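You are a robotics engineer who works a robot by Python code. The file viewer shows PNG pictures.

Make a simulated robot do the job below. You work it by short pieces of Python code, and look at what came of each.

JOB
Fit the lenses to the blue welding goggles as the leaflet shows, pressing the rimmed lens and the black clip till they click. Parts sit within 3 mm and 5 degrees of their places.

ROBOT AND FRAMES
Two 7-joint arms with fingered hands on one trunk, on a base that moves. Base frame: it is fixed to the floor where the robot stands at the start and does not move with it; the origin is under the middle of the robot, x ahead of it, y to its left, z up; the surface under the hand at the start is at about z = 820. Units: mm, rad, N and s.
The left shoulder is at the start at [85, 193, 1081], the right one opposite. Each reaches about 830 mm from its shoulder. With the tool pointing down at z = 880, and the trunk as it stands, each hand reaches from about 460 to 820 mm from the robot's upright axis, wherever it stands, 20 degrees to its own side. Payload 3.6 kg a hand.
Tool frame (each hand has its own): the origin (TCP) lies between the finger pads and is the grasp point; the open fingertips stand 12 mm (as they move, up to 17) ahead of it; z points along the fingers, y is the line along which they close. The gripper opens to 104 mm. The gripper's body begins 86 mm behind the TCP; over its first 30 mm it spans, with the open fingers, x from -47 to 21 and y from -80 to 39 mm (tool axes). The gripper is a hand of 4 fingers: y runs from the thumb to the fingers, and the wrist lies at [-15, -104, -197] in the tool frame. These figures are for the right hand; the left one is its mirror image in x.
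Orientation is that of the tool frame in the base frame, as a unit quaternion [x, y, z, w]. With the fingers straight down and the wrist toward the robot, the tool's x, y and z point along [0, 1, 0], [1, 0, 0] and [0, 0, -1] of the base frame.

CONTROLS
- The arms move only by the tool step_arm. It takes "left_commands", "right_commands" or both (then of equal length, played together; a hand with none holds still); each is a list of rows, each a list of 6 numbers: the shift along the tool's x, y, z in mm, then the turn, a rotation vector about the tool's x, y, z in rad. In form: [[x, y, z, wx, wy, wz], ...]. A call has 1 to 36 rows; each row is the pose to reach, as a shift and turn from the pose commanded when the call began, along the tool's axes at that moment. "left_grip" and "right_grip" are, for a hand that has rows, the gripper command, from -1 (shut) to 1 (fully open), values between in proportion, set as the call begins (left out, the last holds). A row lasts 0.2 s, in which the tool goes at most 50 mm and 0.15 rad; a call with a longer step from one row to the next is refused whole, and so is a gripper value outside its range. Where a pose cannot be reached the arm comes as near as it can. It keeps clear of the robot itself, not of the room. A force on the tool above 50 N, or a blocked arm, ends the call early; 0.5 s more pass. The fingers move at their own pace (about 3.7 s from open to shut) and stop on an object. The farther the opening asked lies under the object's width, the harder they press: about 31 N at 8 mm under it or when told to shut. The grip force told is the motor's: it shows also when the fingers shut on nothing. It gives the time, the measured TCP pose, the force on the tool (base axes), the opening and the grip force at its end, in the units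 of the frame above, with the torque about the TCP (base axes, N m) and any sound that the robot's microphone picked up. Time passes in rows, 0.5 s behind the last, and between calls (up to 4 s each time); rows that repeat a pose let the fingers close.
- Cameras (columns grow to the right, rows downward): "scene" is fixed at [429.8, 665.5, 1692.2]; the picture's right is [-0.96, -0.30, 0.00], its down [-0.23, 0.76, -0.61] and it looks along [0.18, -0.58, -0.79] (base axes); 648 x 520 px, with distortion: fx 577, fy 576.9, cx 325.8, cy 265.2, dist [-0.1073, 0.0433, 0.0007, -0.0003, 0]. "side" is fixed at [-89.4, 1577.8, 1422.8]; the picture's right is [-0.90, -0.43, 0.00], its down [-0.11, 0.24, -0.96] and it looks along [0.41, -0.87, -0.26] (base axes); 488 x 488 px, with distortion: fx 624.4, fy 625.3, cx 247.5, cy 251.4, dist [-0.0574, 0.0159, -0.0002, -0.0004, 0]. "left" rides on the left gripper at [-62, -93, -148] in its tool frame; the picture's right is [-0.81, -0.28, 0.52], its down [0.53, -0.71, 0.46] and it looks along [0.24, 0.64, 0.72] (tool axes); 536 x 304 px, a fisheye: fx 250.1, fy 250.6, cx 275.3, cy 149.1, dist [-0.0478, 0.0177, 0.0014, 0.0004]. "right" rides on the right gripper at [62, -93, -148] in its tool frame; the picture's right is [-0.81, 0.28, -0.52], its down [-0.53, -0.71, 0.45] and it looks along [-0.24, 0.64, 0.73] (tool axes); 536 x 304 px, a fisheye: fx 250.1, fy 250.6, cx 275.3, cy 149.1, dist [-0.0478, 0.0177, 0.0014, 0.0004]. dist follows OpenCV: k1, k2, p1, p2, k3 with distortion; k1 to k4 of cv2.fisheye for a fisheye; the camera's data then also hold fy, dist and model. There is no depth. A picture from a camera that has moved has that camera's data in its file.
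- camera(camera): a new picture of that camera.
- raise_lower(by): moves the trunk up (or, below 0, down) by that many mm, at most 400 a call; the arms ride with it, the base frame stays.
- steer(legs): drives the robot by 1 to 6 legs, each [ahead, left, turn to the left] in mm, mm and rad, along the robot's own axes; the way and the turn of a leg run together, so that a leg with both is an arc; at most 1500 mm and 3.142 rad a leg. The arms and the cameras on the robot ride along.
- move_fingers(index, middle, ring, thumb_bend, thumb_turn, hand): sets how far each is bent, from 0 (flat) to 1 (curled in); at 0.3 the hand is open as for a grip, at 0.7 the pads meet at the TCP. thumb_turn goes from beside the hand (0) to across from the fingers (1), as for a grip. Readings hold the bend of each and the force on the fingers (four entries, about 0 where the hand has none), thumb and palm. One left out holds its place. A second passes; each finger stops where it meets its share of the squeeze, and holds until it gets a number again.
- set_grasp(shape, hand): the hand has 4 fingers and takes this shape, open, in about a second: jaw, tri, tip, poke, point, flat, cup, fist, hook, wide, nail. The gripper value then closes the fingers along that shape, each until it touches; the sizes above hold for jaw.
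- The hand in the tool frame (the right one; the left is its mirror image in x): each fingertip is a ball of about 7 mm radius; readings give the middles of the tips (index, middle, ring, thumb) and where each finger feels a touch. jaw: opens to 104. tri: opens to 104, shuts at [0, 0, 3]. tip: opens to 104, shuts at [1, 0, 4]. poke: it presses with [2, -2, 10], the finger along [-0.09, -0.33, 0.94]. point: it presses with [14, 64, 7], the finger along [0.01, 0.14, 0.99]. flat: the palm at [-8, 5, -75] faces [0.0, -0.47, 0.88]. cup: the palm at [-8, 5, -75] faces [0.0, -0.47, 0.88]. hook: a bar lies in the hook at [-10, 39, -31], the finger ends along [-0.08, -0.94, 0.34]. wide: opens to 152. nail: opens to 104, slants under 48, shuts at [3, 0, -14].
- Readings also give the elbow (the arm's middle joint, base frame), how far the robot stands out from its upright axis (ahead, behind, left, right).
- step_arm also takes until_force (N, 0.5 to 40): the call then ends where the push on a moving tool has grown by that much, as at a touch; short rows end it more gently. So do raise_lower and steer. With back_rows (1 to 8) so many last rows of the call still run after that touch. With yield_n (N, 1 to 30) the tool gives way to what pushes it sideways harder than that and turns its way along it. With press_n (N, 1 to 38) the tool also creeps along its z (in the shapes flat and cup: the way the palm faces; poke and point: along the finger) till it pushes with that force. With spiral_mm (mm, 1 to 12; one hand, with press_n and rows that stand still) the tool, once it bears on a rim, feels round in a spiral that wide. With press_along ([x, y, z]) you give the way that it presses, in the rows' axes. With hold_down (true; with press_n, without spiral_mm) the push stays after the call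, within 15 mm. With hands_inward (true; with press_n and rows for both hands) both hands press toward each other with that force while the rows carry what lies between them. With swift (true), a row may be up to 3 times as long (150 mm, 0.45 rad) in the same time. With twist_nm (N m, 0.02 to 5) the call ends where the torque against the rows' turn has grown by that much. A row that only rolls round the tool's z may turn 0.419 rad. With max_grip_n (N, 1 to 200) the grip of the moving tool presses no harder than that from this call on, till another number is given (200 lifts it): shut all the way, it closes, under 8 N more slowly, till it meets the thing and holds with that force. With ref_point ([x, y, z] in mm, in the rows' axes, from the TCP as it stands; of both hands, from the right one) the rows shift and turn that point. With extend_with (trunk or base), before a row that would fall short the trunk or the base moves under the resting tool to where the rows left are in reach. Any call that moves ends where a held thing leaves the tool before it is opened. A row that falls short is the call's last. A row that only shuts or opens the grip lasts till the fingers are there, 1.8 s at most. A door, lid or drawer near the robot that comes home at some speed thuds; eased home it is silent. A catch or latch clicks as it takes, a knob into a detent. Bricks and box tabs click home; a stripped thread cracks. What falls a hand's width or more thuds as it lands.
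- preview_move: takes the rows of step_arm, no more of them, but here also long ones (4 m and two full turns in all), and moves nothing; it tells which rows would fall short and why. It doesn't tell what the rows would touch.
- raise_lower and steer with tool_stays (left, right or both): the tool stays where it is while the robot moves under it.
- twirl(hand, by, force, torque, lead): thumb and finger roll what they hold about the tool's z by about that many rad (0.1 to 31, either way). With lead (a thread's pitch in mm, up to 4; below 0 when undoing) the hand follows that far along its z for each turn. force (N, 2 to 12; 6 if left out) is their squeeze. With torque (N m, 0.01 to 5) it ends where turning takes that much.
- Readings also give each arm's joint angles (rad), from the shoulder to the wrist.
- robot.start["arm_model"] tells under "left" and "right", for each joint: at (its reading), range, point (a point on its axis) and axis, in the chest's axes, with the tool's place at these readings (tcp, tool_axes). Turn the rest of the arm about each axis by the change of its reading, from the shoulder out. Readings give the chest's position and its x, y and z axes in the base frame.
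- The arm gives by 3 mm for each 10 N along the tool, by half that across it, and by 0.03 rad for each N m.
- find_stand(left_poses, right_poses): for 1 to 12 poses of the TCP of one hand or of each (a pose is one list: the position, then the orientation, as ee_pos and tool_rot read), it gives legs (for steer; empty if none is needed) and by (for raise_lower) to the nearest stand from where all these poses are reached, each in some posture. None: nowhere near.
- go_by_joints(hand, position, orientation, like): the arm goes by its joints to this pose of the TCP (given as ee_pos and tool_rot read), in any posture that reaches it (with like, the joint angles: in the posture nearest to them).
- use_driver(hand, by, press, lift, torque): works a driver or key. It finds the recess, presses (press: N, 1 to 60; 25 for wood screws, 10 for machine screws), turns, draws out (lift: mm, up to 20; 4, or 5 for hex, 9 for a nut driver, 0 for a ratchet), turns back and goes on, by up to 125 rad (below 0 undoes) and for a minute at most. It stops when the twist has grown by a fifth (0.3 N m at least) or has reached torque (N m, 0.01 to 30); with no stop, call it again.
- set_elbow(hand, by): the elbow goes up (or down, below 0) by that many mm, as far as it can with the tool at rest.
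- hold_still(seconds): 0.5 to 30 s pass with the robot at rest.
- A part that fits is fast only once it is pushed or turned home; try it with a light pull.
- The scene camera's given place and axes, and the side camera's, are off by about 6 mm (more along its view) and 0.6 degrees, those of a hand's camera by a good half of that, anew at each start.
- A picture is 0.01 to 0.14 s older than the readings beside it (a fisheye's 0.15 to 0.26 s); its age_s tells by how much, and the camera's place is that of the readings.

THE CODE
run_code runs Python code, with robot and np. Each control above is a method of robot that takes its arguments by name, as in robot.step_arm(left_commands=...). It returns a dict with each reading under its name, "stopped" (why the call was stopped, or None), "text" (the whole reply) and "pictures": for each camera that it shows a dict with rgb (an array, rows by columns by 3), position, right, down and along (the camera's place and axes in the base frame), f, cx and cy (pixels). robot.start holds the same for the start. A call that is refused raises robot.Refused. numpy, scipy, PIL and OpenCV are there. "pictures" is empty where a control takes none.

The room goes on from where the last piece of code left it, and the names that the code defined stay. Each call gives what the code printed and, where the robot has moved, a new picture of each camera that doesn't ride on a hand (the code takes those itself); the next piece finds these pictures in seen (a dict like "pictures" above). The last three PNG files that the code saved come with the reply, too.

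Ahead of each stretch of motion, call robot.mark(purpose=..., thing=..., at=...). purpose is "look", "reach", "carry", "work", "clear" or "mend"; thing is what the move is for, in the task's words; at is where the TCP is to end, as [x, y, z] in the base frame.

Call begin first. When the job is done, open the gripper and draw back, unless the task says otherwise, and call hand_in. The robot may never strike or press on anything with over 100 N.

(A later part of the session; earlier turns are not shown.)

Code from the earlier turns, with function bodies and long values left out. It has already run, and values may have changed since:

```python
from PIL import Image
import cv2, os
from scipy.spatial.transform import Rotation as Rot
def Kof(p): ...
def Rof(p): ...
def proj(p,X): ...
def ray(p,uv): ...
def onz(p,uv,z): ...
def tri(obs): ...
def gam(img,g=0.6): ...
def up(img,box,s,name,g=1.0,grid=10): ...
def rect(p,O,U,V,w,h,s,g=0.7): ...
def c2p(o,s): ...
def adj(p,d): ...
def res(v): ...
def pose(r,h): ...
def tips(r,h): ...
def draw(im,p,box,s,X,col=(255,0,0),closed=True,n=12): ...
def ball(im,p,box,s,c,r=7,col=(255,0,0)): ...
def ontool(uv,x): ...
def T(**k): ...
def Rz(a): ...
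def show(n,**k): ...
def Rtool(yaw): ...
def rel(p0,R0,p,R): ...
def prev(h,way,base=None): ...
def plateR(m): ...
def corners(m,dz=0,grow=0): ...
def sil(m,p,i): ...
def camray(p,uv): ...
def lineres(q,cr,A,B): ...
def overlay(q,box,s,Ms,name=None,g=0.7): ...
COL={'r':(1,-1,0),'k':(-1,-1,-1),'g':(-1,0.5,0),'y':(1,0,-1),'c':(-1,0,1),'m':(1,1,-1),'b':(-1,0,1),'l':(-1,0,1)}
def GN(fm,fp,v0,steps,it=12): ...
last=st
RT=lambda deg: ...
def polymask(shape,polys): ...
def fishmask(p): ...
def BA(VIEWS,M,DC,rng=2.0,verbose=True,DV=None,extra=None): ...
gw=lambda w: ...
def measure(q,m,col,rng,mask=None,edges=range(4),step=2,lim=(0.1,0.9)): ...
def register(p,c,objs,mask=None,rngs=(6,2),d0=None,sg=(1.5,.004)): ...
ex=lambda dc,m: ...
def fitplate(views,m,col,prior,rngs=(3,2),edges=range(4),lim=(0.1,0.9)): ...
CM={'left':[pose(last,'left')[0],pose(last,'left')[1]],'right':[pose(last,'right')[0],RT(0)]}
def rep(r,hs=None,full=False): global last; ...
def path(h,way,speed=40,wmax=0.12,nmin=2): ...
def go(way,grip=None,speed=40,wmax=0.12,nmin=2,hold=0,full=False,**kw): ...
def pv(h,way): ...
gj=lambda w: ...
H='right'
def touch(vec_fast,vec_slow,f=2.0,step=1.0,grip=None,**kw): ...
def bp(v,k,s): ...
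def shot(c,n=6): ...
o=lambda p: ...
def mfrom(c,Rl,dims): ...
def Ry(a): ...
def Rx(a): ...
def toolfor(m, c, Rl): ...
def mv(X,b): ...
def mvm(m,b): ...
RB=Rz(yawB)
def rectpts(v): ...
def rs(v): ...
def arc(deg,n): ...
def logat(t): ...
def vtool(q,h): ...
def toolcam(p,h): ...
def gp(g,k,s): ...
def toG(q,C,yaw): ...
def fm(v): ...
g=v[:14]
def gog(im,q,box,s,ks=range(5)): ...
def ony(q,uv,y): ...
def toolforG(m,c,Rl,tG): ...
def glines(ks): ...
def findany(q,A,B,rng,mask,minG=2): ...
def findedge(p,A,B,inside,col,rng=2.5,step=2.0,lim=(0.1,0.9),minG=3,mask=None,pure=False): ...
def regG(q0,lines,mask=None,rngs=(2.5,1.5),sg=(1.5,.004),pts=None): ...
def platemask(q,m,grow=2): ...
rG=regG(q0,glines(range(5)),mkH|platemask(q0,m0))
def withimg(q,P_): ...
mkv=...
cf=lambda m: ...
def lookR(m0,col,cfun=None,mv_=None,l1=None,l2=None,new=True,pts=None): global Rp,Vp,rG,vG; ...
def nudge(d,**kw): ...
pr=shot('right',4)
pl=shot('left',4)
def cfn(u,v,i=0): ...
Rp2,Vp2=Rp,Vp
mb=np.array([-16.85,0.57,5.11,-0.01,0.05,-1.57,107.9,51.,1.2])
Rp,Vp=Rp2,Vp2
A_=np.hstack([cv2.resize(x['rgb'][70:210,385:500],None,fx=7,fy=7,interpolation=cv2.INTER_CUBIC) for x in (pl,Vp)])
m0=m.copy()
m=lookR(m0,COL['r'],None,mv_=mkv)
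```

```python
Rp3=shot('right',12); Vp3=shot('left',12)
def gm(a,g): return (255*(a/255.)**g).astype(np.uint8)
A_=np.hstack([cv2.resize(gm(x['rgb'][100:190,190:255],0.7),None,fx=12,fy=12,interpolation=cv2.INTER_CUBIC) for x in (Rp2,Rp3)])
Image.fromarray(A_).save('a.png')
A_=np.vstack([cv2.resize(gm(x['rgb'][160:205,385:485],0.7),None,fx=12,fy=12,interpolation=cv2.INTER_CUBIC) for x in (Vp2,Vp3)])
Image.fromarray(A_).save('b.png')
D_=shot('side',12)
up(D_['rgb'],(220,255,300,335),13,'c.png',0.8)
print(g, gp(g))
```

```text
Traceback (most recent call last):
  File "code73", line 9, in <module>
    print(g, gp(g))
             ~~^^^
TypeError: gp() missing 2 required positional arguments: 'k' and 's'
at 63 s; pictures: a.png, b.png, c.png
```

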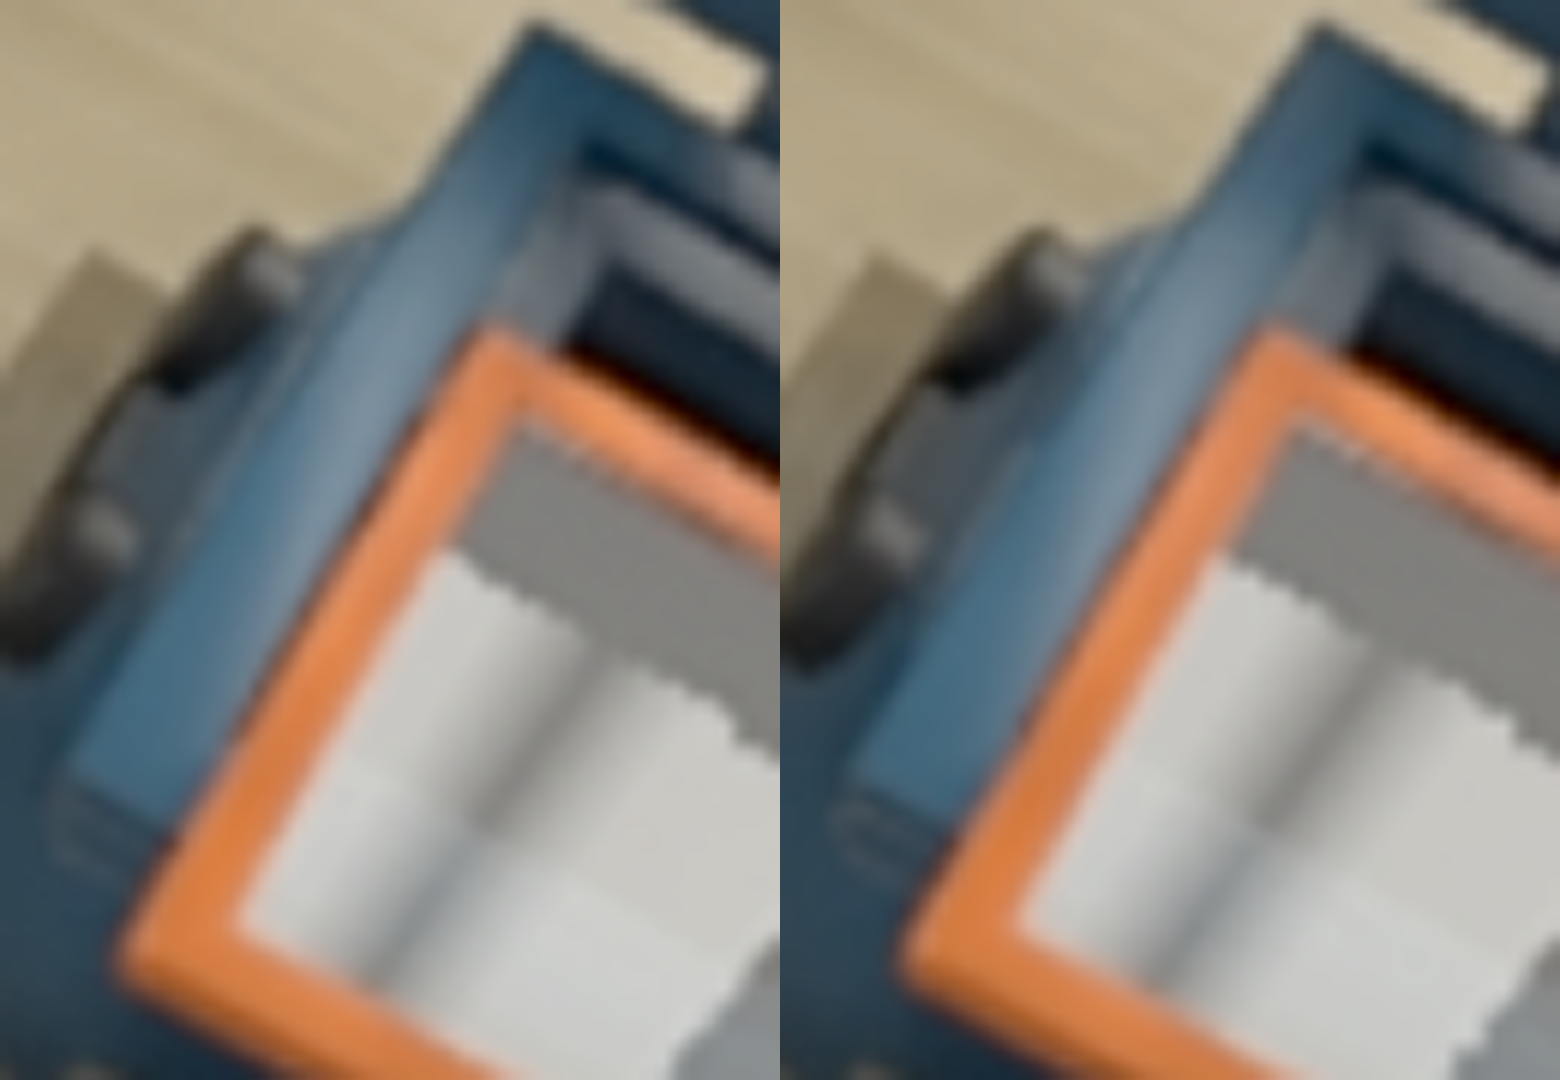

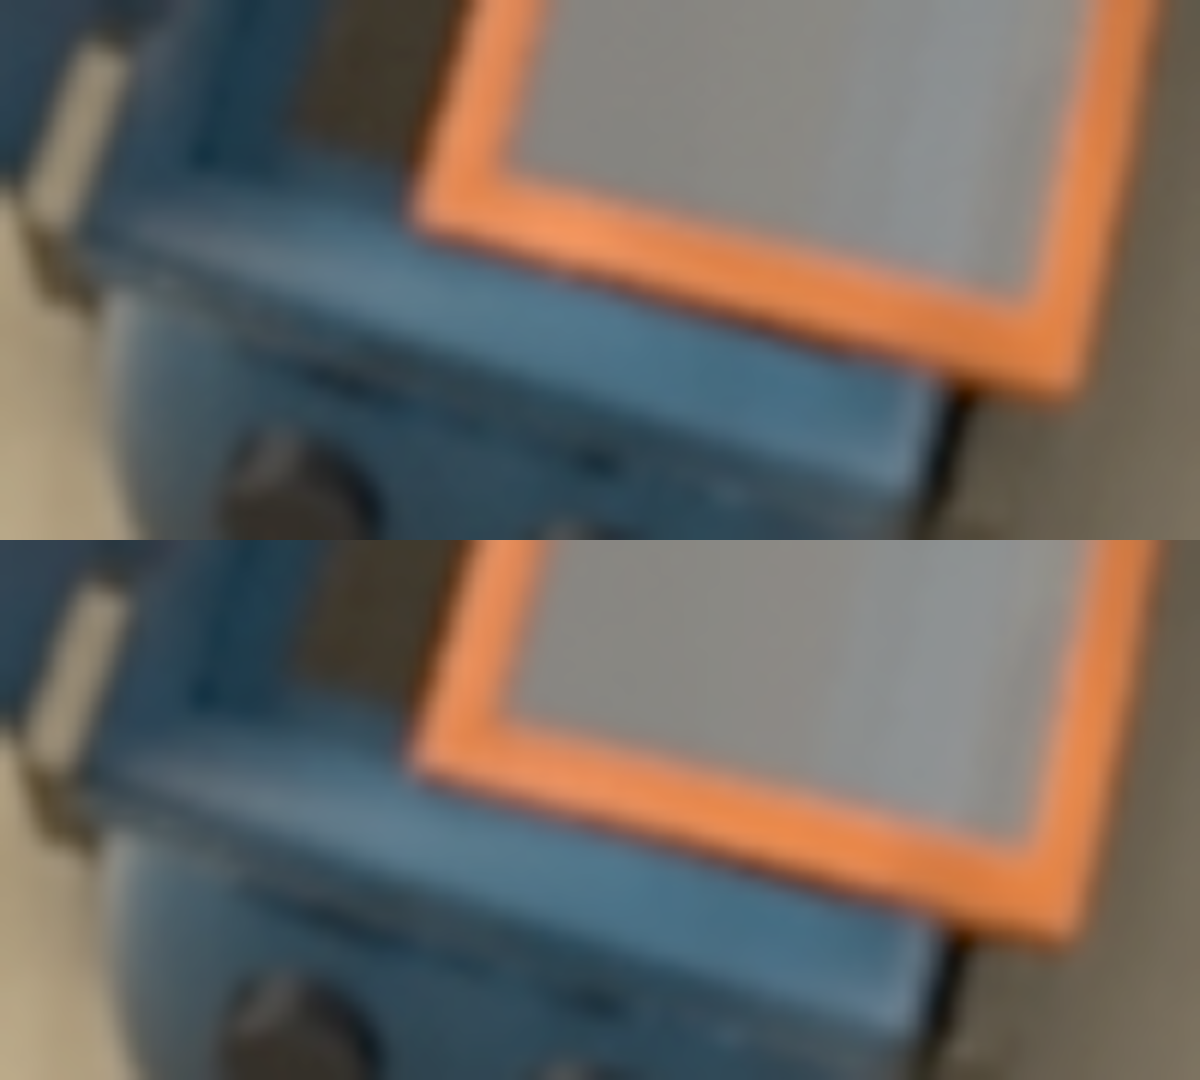

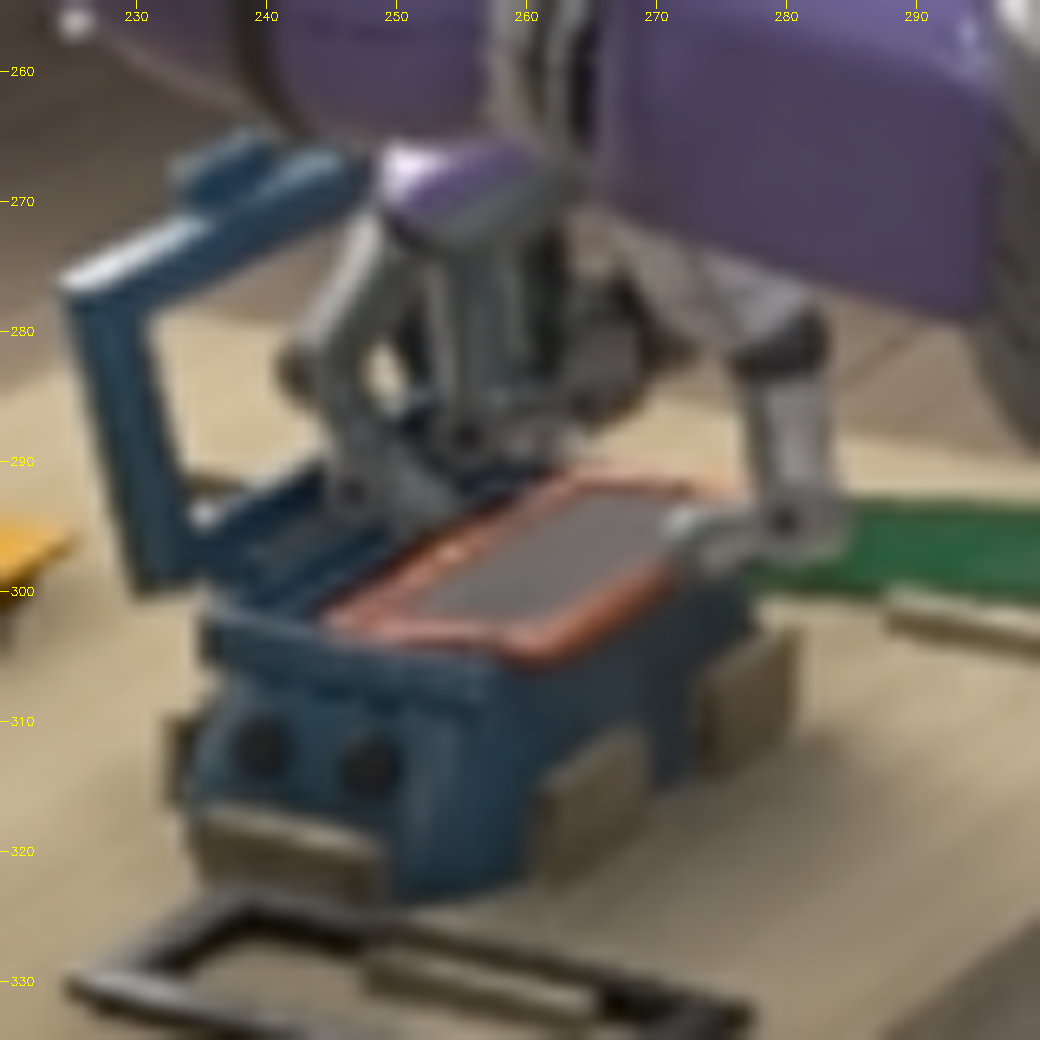

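```python
nudge([0,0.6,0.0])
m0=m.copy()
m=lookR(m0,COL['r'],None,mv_=mkv)
up(Vp['rgb'],(460,70,500,110),24,'c.png',0.8,grid=5)
A_=np.hstack([cv2.resize(gm(x['rgb'][100:190,190:255],0.7),None,fx=12,fy=12,interpolation=cv2.INTER_CUBIC) for x in (Rp3,Rp)])
Image.fromarray(A_).save('a.png'); os.remove('b.png')
```

```text
right t 63.3 stop None pos [540.  173.5 870.1] yaw -3.55 z [-0.079, 0.082, -0.994] F [0.7, -0.7, 2.9] w 44.0 g 5.6 ff [5.6, 0.0, 0.0, 0.1, 4.8, 0.1]
  tips [[0.6, 29.5, -14.4], [-8.8, -2.9, -56.3], [-25.4, -5.0, -64.0], [0.9, -29.9, -13.5]] bend [0.61, 1.0, 1.0, 0.4, 1.0] j [2.105, -0.093, -1.536, 1.377, -2.189, 1.511, -1.574]
   {'right_touch': [[-2.8, 26.9, -7.8], None, None, [-0.7, -24.9, -8.0]]}
regG [ 1.76  0.29 -1.87] [ 0.03 -0.01 -0.08] 0.2119124742691196 118
regG [ 1.84  0.32 -1.91] [ 0.03 -0.01 -0.06] 0.20511668616494558 119
regG [-1.16 -0.03  0.71] [-0.01 -0.01 -0.  ] 0.21546849698699072 165
fit [-18.32   0.87   2.59] [  0.     1.63 -90.57] sd [0.04 0.03 0.14] [0.22 0.13 0.07] res 0.1019764611499776 [(1, 23), (2, 25), (3, 24), (1, 20), (2, 22), (3, 40)]
[[-44.35 -52.83   3.33]
 [  6.63 -53.34   1.88]
 [  7.71  54.56   1.85]
 [-43.27  55.07   3.29]] [[-52.8  -26.23 -11.32]
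 [-53.19  24.68 -14.16]
 [ 54.4   25.97  -6.07]
 [ 54.79 -24.95  -3.23]]
at 63 s; pictures: scene, side, c.png, a.png
```

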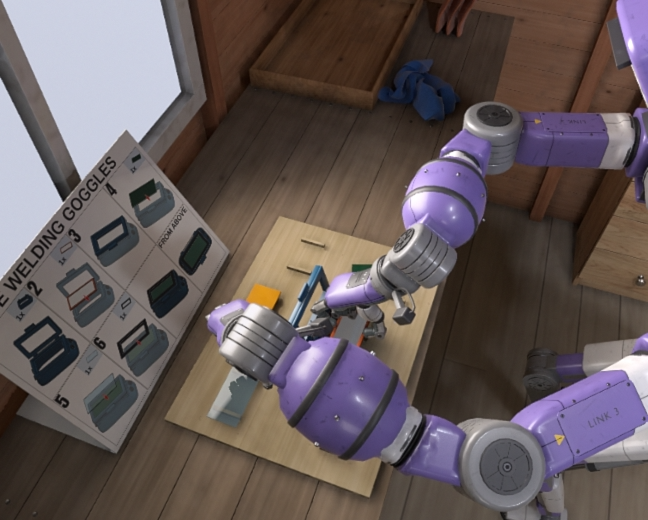

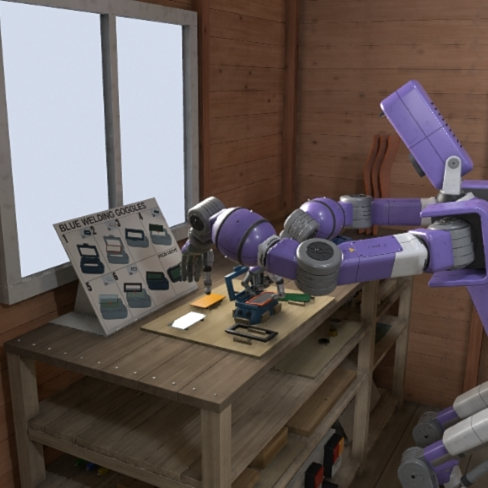

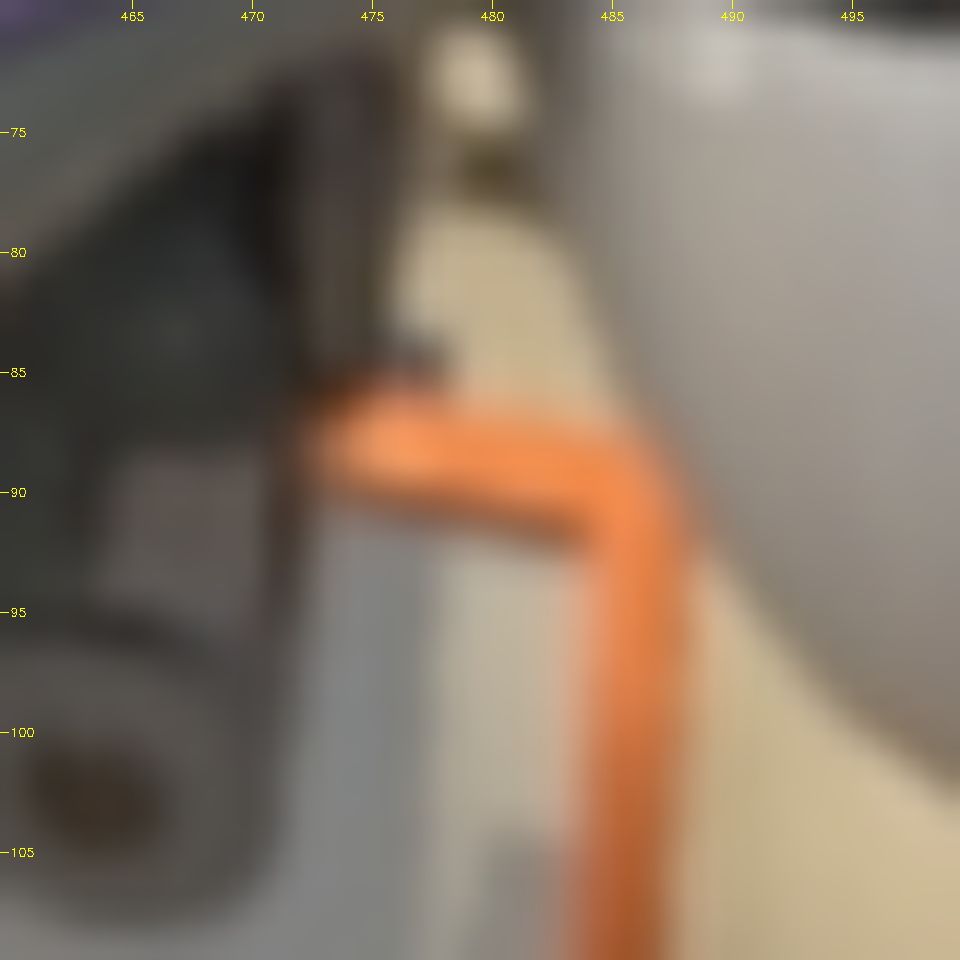

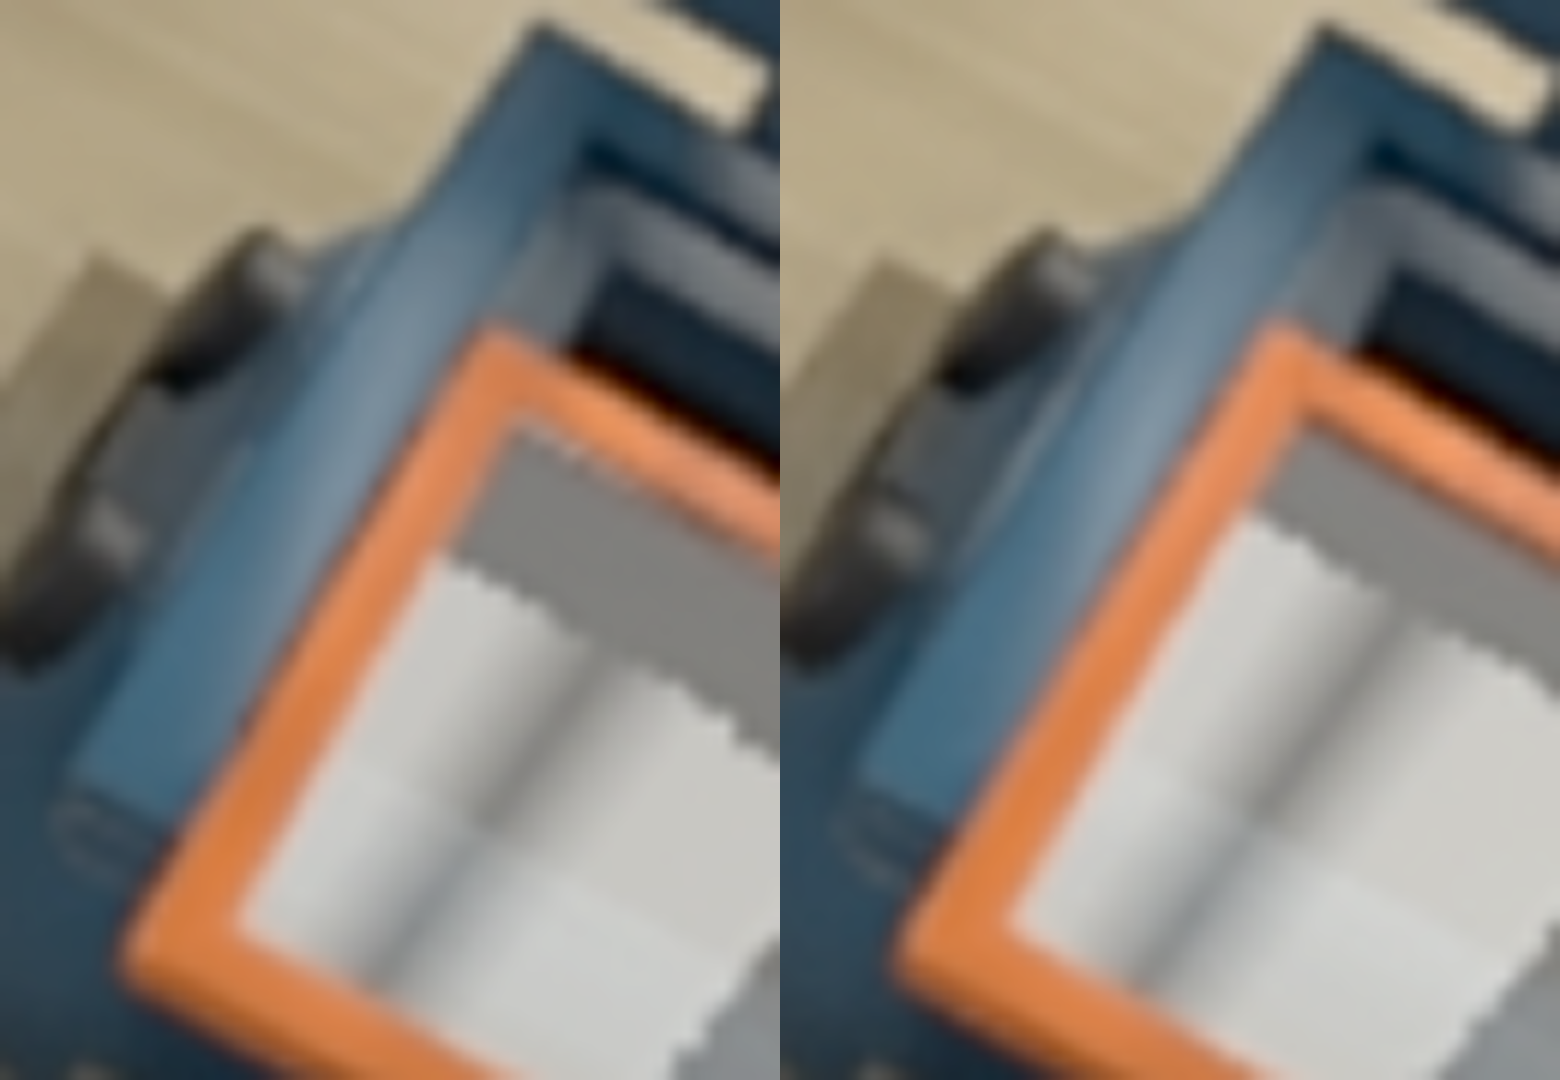

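```python
robot.mark(purpose="clear",thing="rimmed lens",at=[525,175,900])
go([(CM[H][0]+RB@np.array([-0.3,-0.4,0.5]),CM[H][1])],grip=gj(50),speed=3,hold=2)
m=lookR(m.copy(),COL['r'],None,mv_=mkv)
up(Vp['rgb'],(460,70,500,110),24,'c.png',0.8,grid=5)
```

```text
right t 64.9 stop None pos [539.8 173.6 870.1] yaw -3.64 z [-0.076, 0.082, -0.994] F [-1.1, 0.3, 1.2] w 50.6 g 0.1 ff [0.8, 0.1, 0.0, 0.0, 0.1, 0.0]
  tips [[-0.1, 33.1, -10.9], [-8.8, -2.9, -56.3], [-25.4, -5.0, -64.0], [1.1, -32.6, -12.8]] bend [0.57, 1.0, 1.0, 0.38, 1.0] j [2.105, -0.093, -1.536, 1.379, -2.19, 1.513, -1.573]
   {'left_mean force': [-0.12, 0.02, 0.21], 'right_mean force': [-1.08, 0.24, 0.39], 'right_touch': [[0.0, 57.0, -25.6], None, None, None]}
regG [ 1.04  0.35 -2.  ] [ 0.   -0.02 -0.02] 0.1903915401707278 118
regG [ 1.14  0.37 -2.07] [ 0.   -0.02 -0.01] 0.19507385192041826 119
regG [-1.48  0.    0.99] [-0.02  0.   -0.  ] 0.22223345110720238 166
fit [-17.56   0.53   0.47] [  1.49   2.49 -90.09] sd [0.03 0.04 0.13] [0.24 0.14 0.08] res 0.11074340881667688 [(1, 23), (2, 24), (3, 24), (1, 20), (2, 22), (3, 41)]
[[-43.15 -53.38   0.18]
 [  7.8  -53.43  -2.04]
 [  8.04  54.43   0.77]
 [-42.91  54.49   2.98]] [[-53.74 -23.38  -8.38]
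 [-53.67  27.58 -10.36]
 [ 54.1   27.63  -5.  ]
 [ 54.03 -23.33  -3.02]]
at 65 s; pictures: scene, side, b.png, a.png, c.png
```

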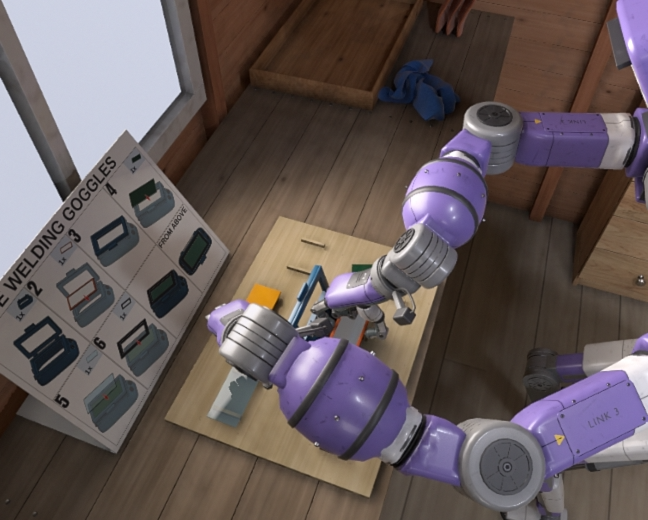

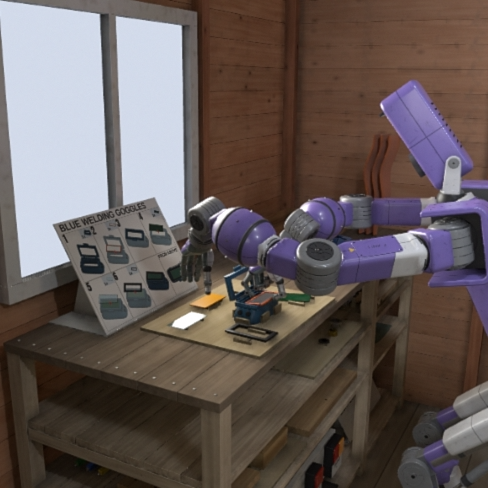

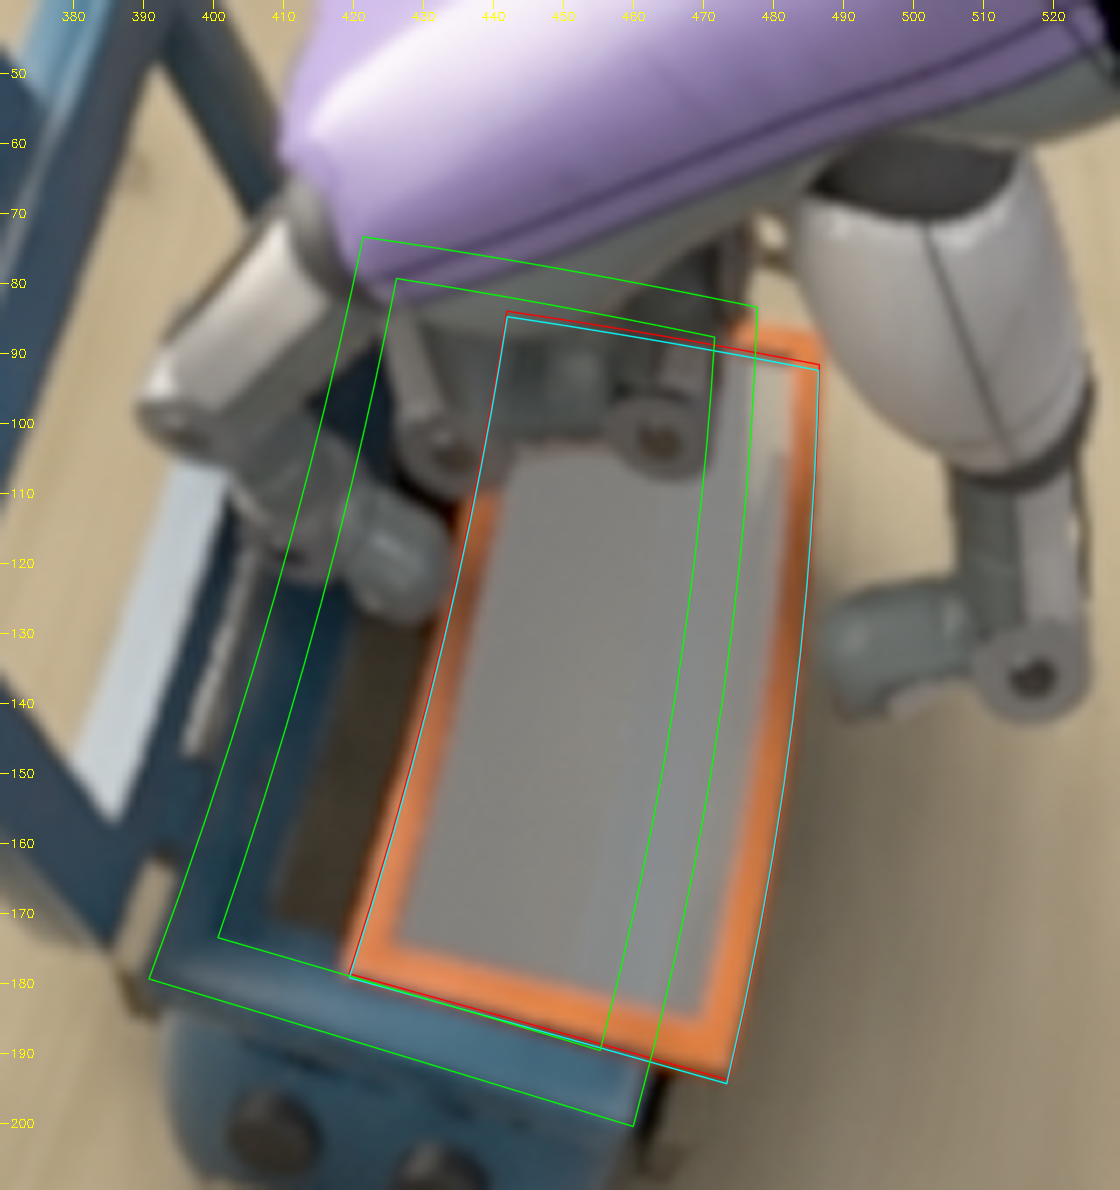

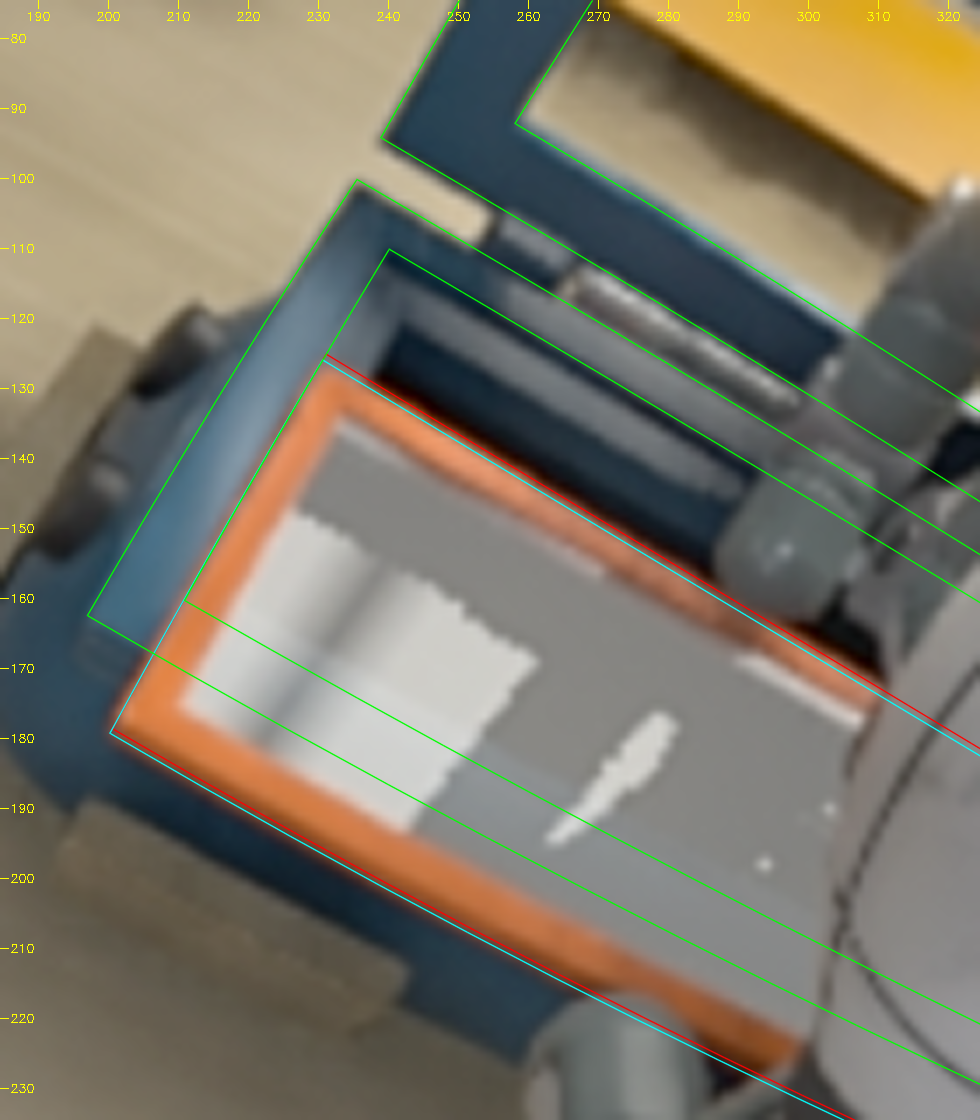

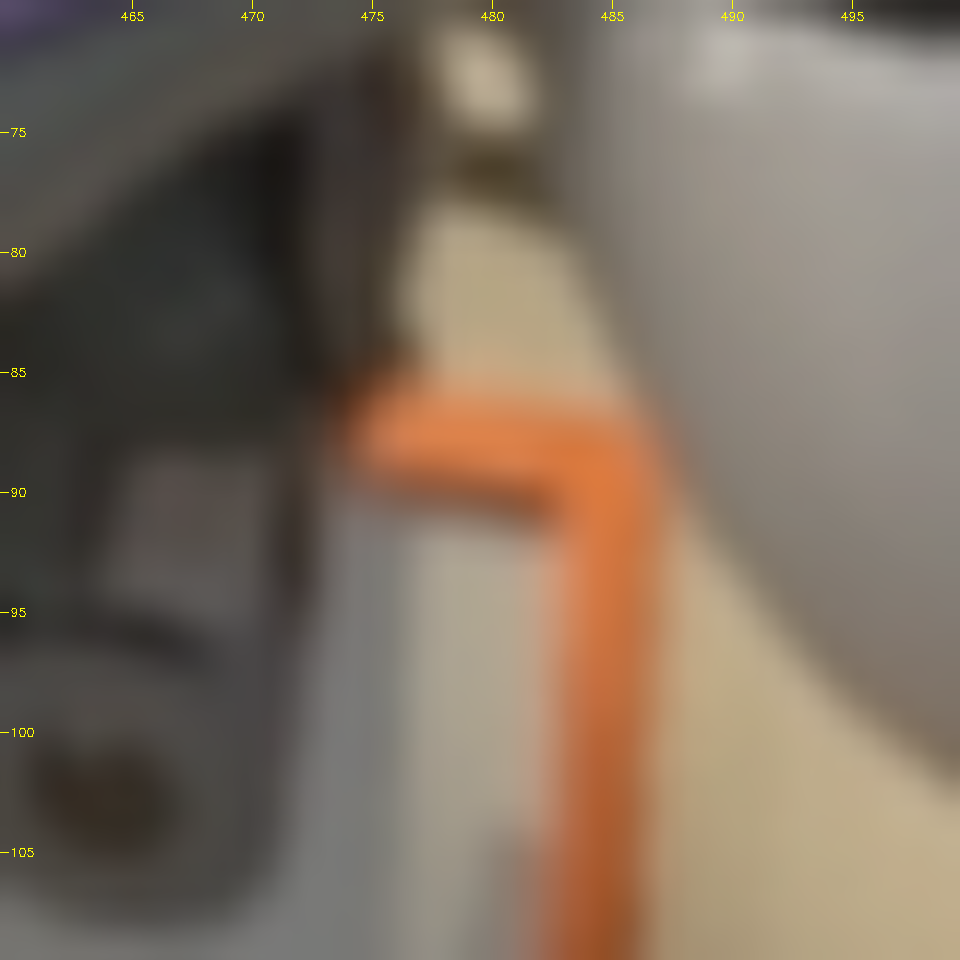

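```python
t_,R_=vtool(rG,'right'); pa,Ra=pose(last,'right')
OG=pa-RB@t_   # G origin in right-arm coordinates
print('TCP in G',t_,'OG',OG)
fd=np.array([-0.09,-0.33,0.94]); fd/=np.linalg.norm(fd)
def align(R,v,tgt,f=1.0):
    a=R@v; ax=np.cross(a,tgt); s=np.linalg.norm(ax)
    return Rot.from_rotvec(ax/s*np.arctan2(s,a@tgt)*f).as_matrix()@R
Rpk=align(RT(-3.5),fd,np.array([0,0,-1.]),0.8)
PK=np.array([2,-2,10.])
p0,R0=CM['right']
for x in (-17.5,0):
    print(pv('right',[(p0+RB@[-12,0,26],R0),(OG+RB@[x,0,6]-Rpk@PK,Rpk)]))
go([(p0+RB@[-0.3,0,4],R0),(p0+RB@[-1.5,0,9],R0),(p0+RB@[-12,0,26],R0)],speed=6)
r=robot.set_grasp(shape='poke',hand='right'); rep(r)
Vp=shot('left',6); Rp=shot('right',6)
up(Vp['rgb'],(370,40,530,210),7,'b.png',0.7); up(Rp['rgb'],(185,75,335,235),7,'a.png',0.7)
```

```text
TCP in G [-20.23   0.85  -6.01] OG [559.94 171.51 876.11]
every row is in reach
right fingertips at the last pose, as now bent (base frame): [[571.0, 167.0, 911.0], [523.0, 158.0, 945.0], [518.0, 141.0, 950.0], [507.0, 172.0, 895.0]]
None
every row is in reach
right fingertips at the last pose, as now bent (base frame): [[588.0, 166.0, 911.0], [540.0, 157.0, 945.0], [536.0, 140.0, 950.0], [524.0, 171.0, 895.0]]
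None
right t 66.8 stop None pos [527.5 174.4 895.6] yaw -3.47 z [-0.079, 0.082, -0.993] F [-0.3, -1.0, 0.0] w 49.8 g 0.1 ff [0.0, 0.1, 0.0, 0.0, 0.0, 0.1]
  tips [[0.5, 32.5, -11.9], [-9.6, -3.9, -47.2], [-25.0, -6.4, -56.0], [1.1, -32.6, -12.8]] bend [0.58, 0.93, 0.95, 0.38, 1.0] j [2.149, -0.089, -1.503, 1.426, -2.154, 1.567, -1.557]
right t 68.4 stop None pos [527.1 174.4 895.4] yaw -3.47 z [-0.077, 0.082, -0.994] F [-0.4, -0.1, 0.1] w 0.1 g 0.0 ff [0.0, 0.3, 0.0, 0.0, 0.0, 0.0]
  tips [[1.1, 5.9, 5.2], [-8.5, -3.7, -45.2], [-25.0, -6.7, -52.2], [10.5, 1.1, -36.6]] bend [0.68, 0.92, 0.93, 1.0, 0.94] j [2.149, -0.089, -1.504, 1.428, -2.154, 1.567, -1.553]
   {'right_touch': [None, [-11.6, 42.4, -36.0], None, None], 'heard': 'snap'}
at 68 s; pictures: scene, side, b.png, a.png
```

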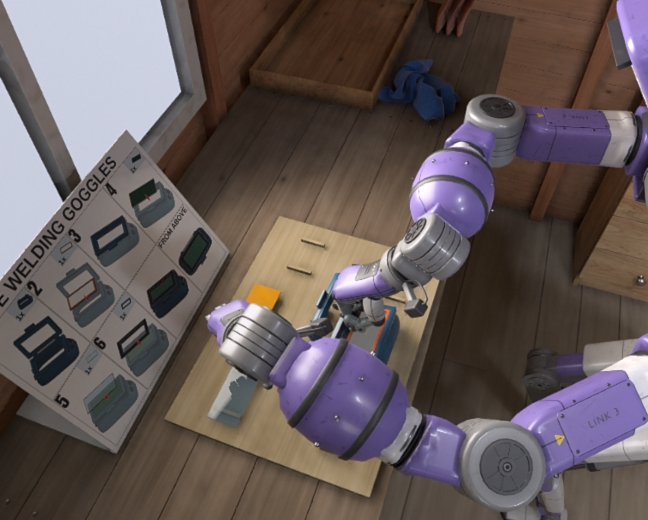

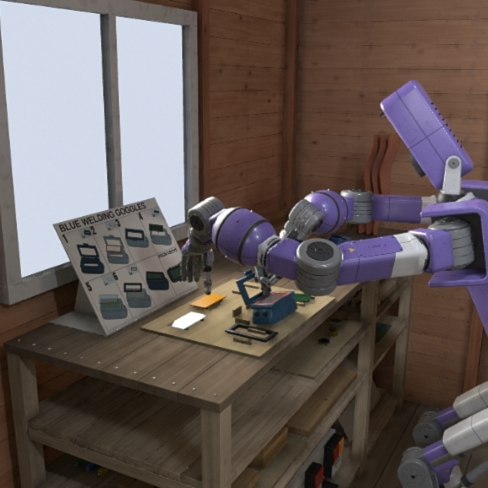

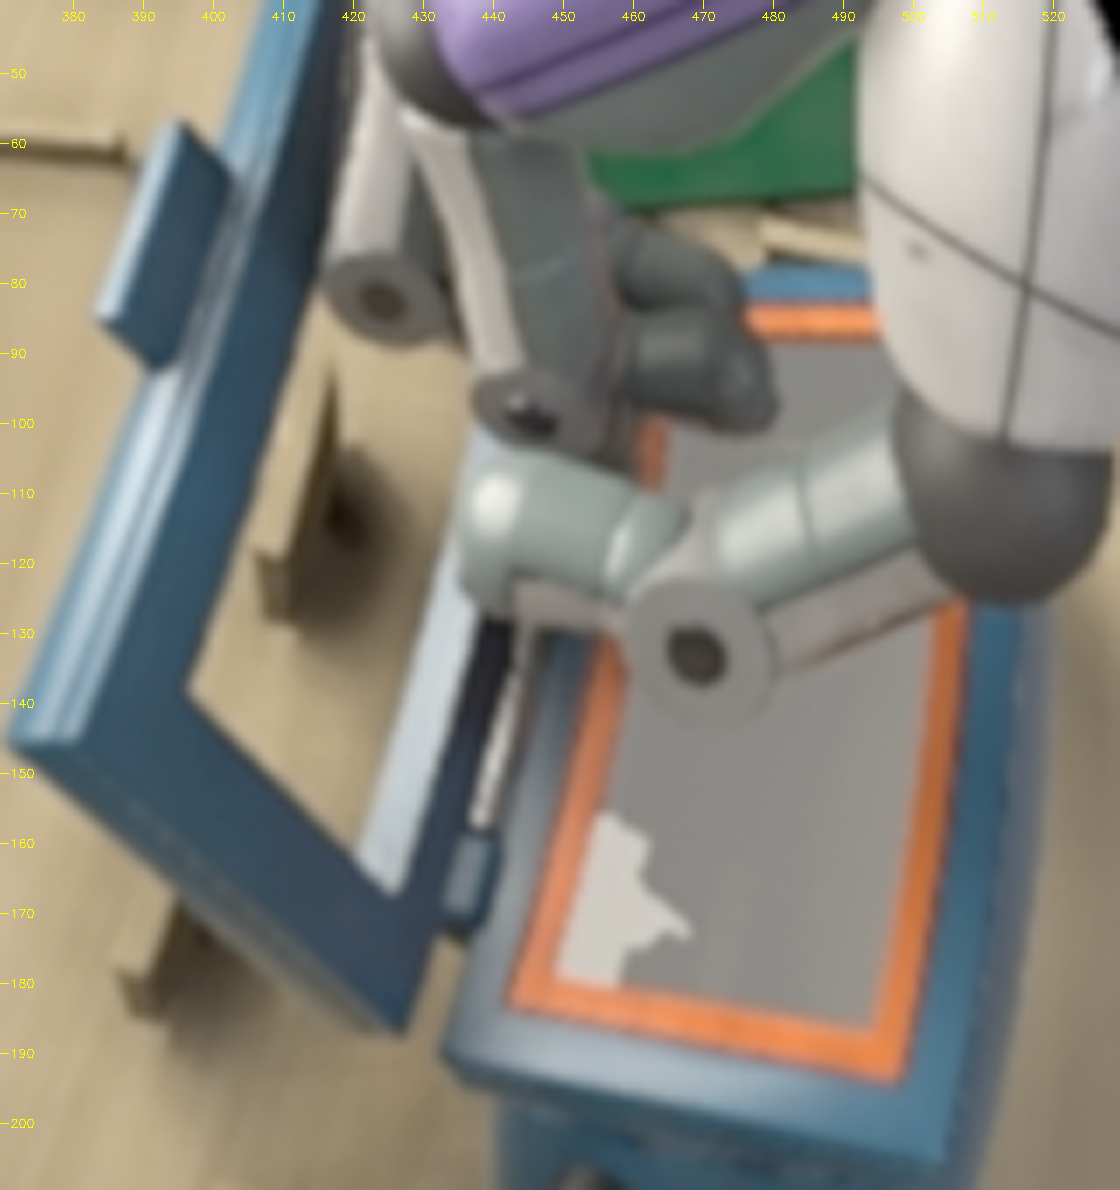

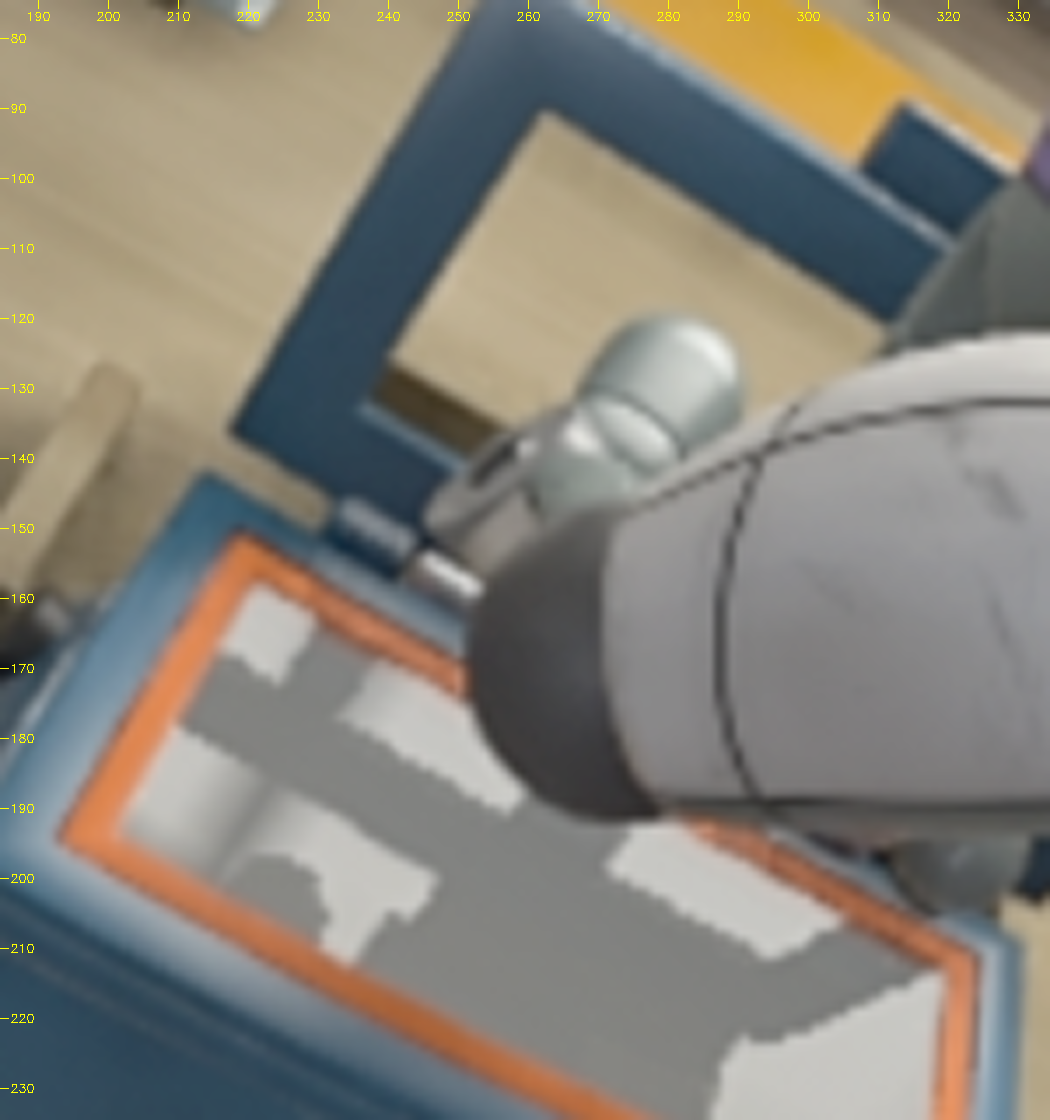

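```python
print(r['text'])
pr=shot('right',8); pl=shot('left',8); ps=shot('scene',8); pd=shot('side',12)
Image.fromarray(gm(pr['rgb'],0.8)).resize((1608,912),Image.BICUBIC).save('a.png')
Image.fromarray(gm(pl['rgb'],0.8)).resize((1608,912),Image.BICUBIC).save('b.png')
A_=np.hstack([cv2.resize(gm(pd['rgb'][250:350,215:315],0.8),None,fx=9,fy=9,interpolation=cv2.INTER_CUBIC),cv2.resize(gm(ps['rgb'][240:390,290:440],0.8),None,fx=6,fy=6,interpolation=cv2.INTER_CUBIC)])
Image.fromarray(A_).save('c.png')
```

```text
clock: 68.4
left_ee_pos: [665.3, 285.6, 930.2]
left_tool_rot: [0.915, 0.404, -0.003, 0.001]
left_ft_force: [0.5, 0.0, -0.1]
left_wrist_torque: [0.01, 0.01, 0.05]
left_gripper_width: 95.3
left_grasp_force: 0.1
left_shape: wide
left_bend: [0.33, 0.33, 0.33, 0.34, 0.98]
left_finger forces: [0.0, 0.0, 0.0, 0.0, 0.0, 0.1]
left_fingertips: [[-5.7, 54.2, 3.3], [11.3, 55.2, 3.9], [27.1, 55.8, 0.0], [0.0, -55.3, 1.9]]
left_joint angles: [1.962, 0.789, -1.007, 1.082, 1.564, -1.311, -0.527]
left_elbow: [319.3, 397.0, 1049.5]
right_ee_pos: [527.1, 174.4, 895.4]
right_tool_rot: [0.728, 0.683, 0.0, -0.056]
right_ft_force: [-0.4, -0.1, 0.1]
right_wrist_torque: [0.01, -0.01, 0.04]
right_gripper_width: 0.1
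right_grasp_force: 0.0
right_shape: poke
right_bend: [0.68, 0.92, 0.93, 1.0, 0.94]
right_finger forces: [0.0, 0.3, 0.0, 0.0, 0.0, 0.0]
right_fingertips: [[1.1, 5.9, 5.2], [-8.5, -3.7, -45.2], [-25.0, -6.7, -52.2], [10.5, 1.1, -36.6]]
right_touch: [-, [-11.6, 42.4, -36.0], -, -]
right_joint angles: [2.149, -0.089, -1.504, 1.428, -2.154, 1.567, -1.553]
right_elbow: [395.8, -134.9, 1080.4]
trunk travel left (down, up): [-312.0, 224.0]
robot x, y, heading: [-0.2, -3.1, 0.005]
stands out: [740.0, 282.0, 478.0, 260.0]
chest position: [67.9, -1.3, 1093.2]
chest axes: [[0.8325, 0.0, -0.554], [0.0, 1.0, 0.0], [0.554, 0.0001, 0.8325]]
heard: snap
at 68 s; pictures: a.png, b.png, c.png
```

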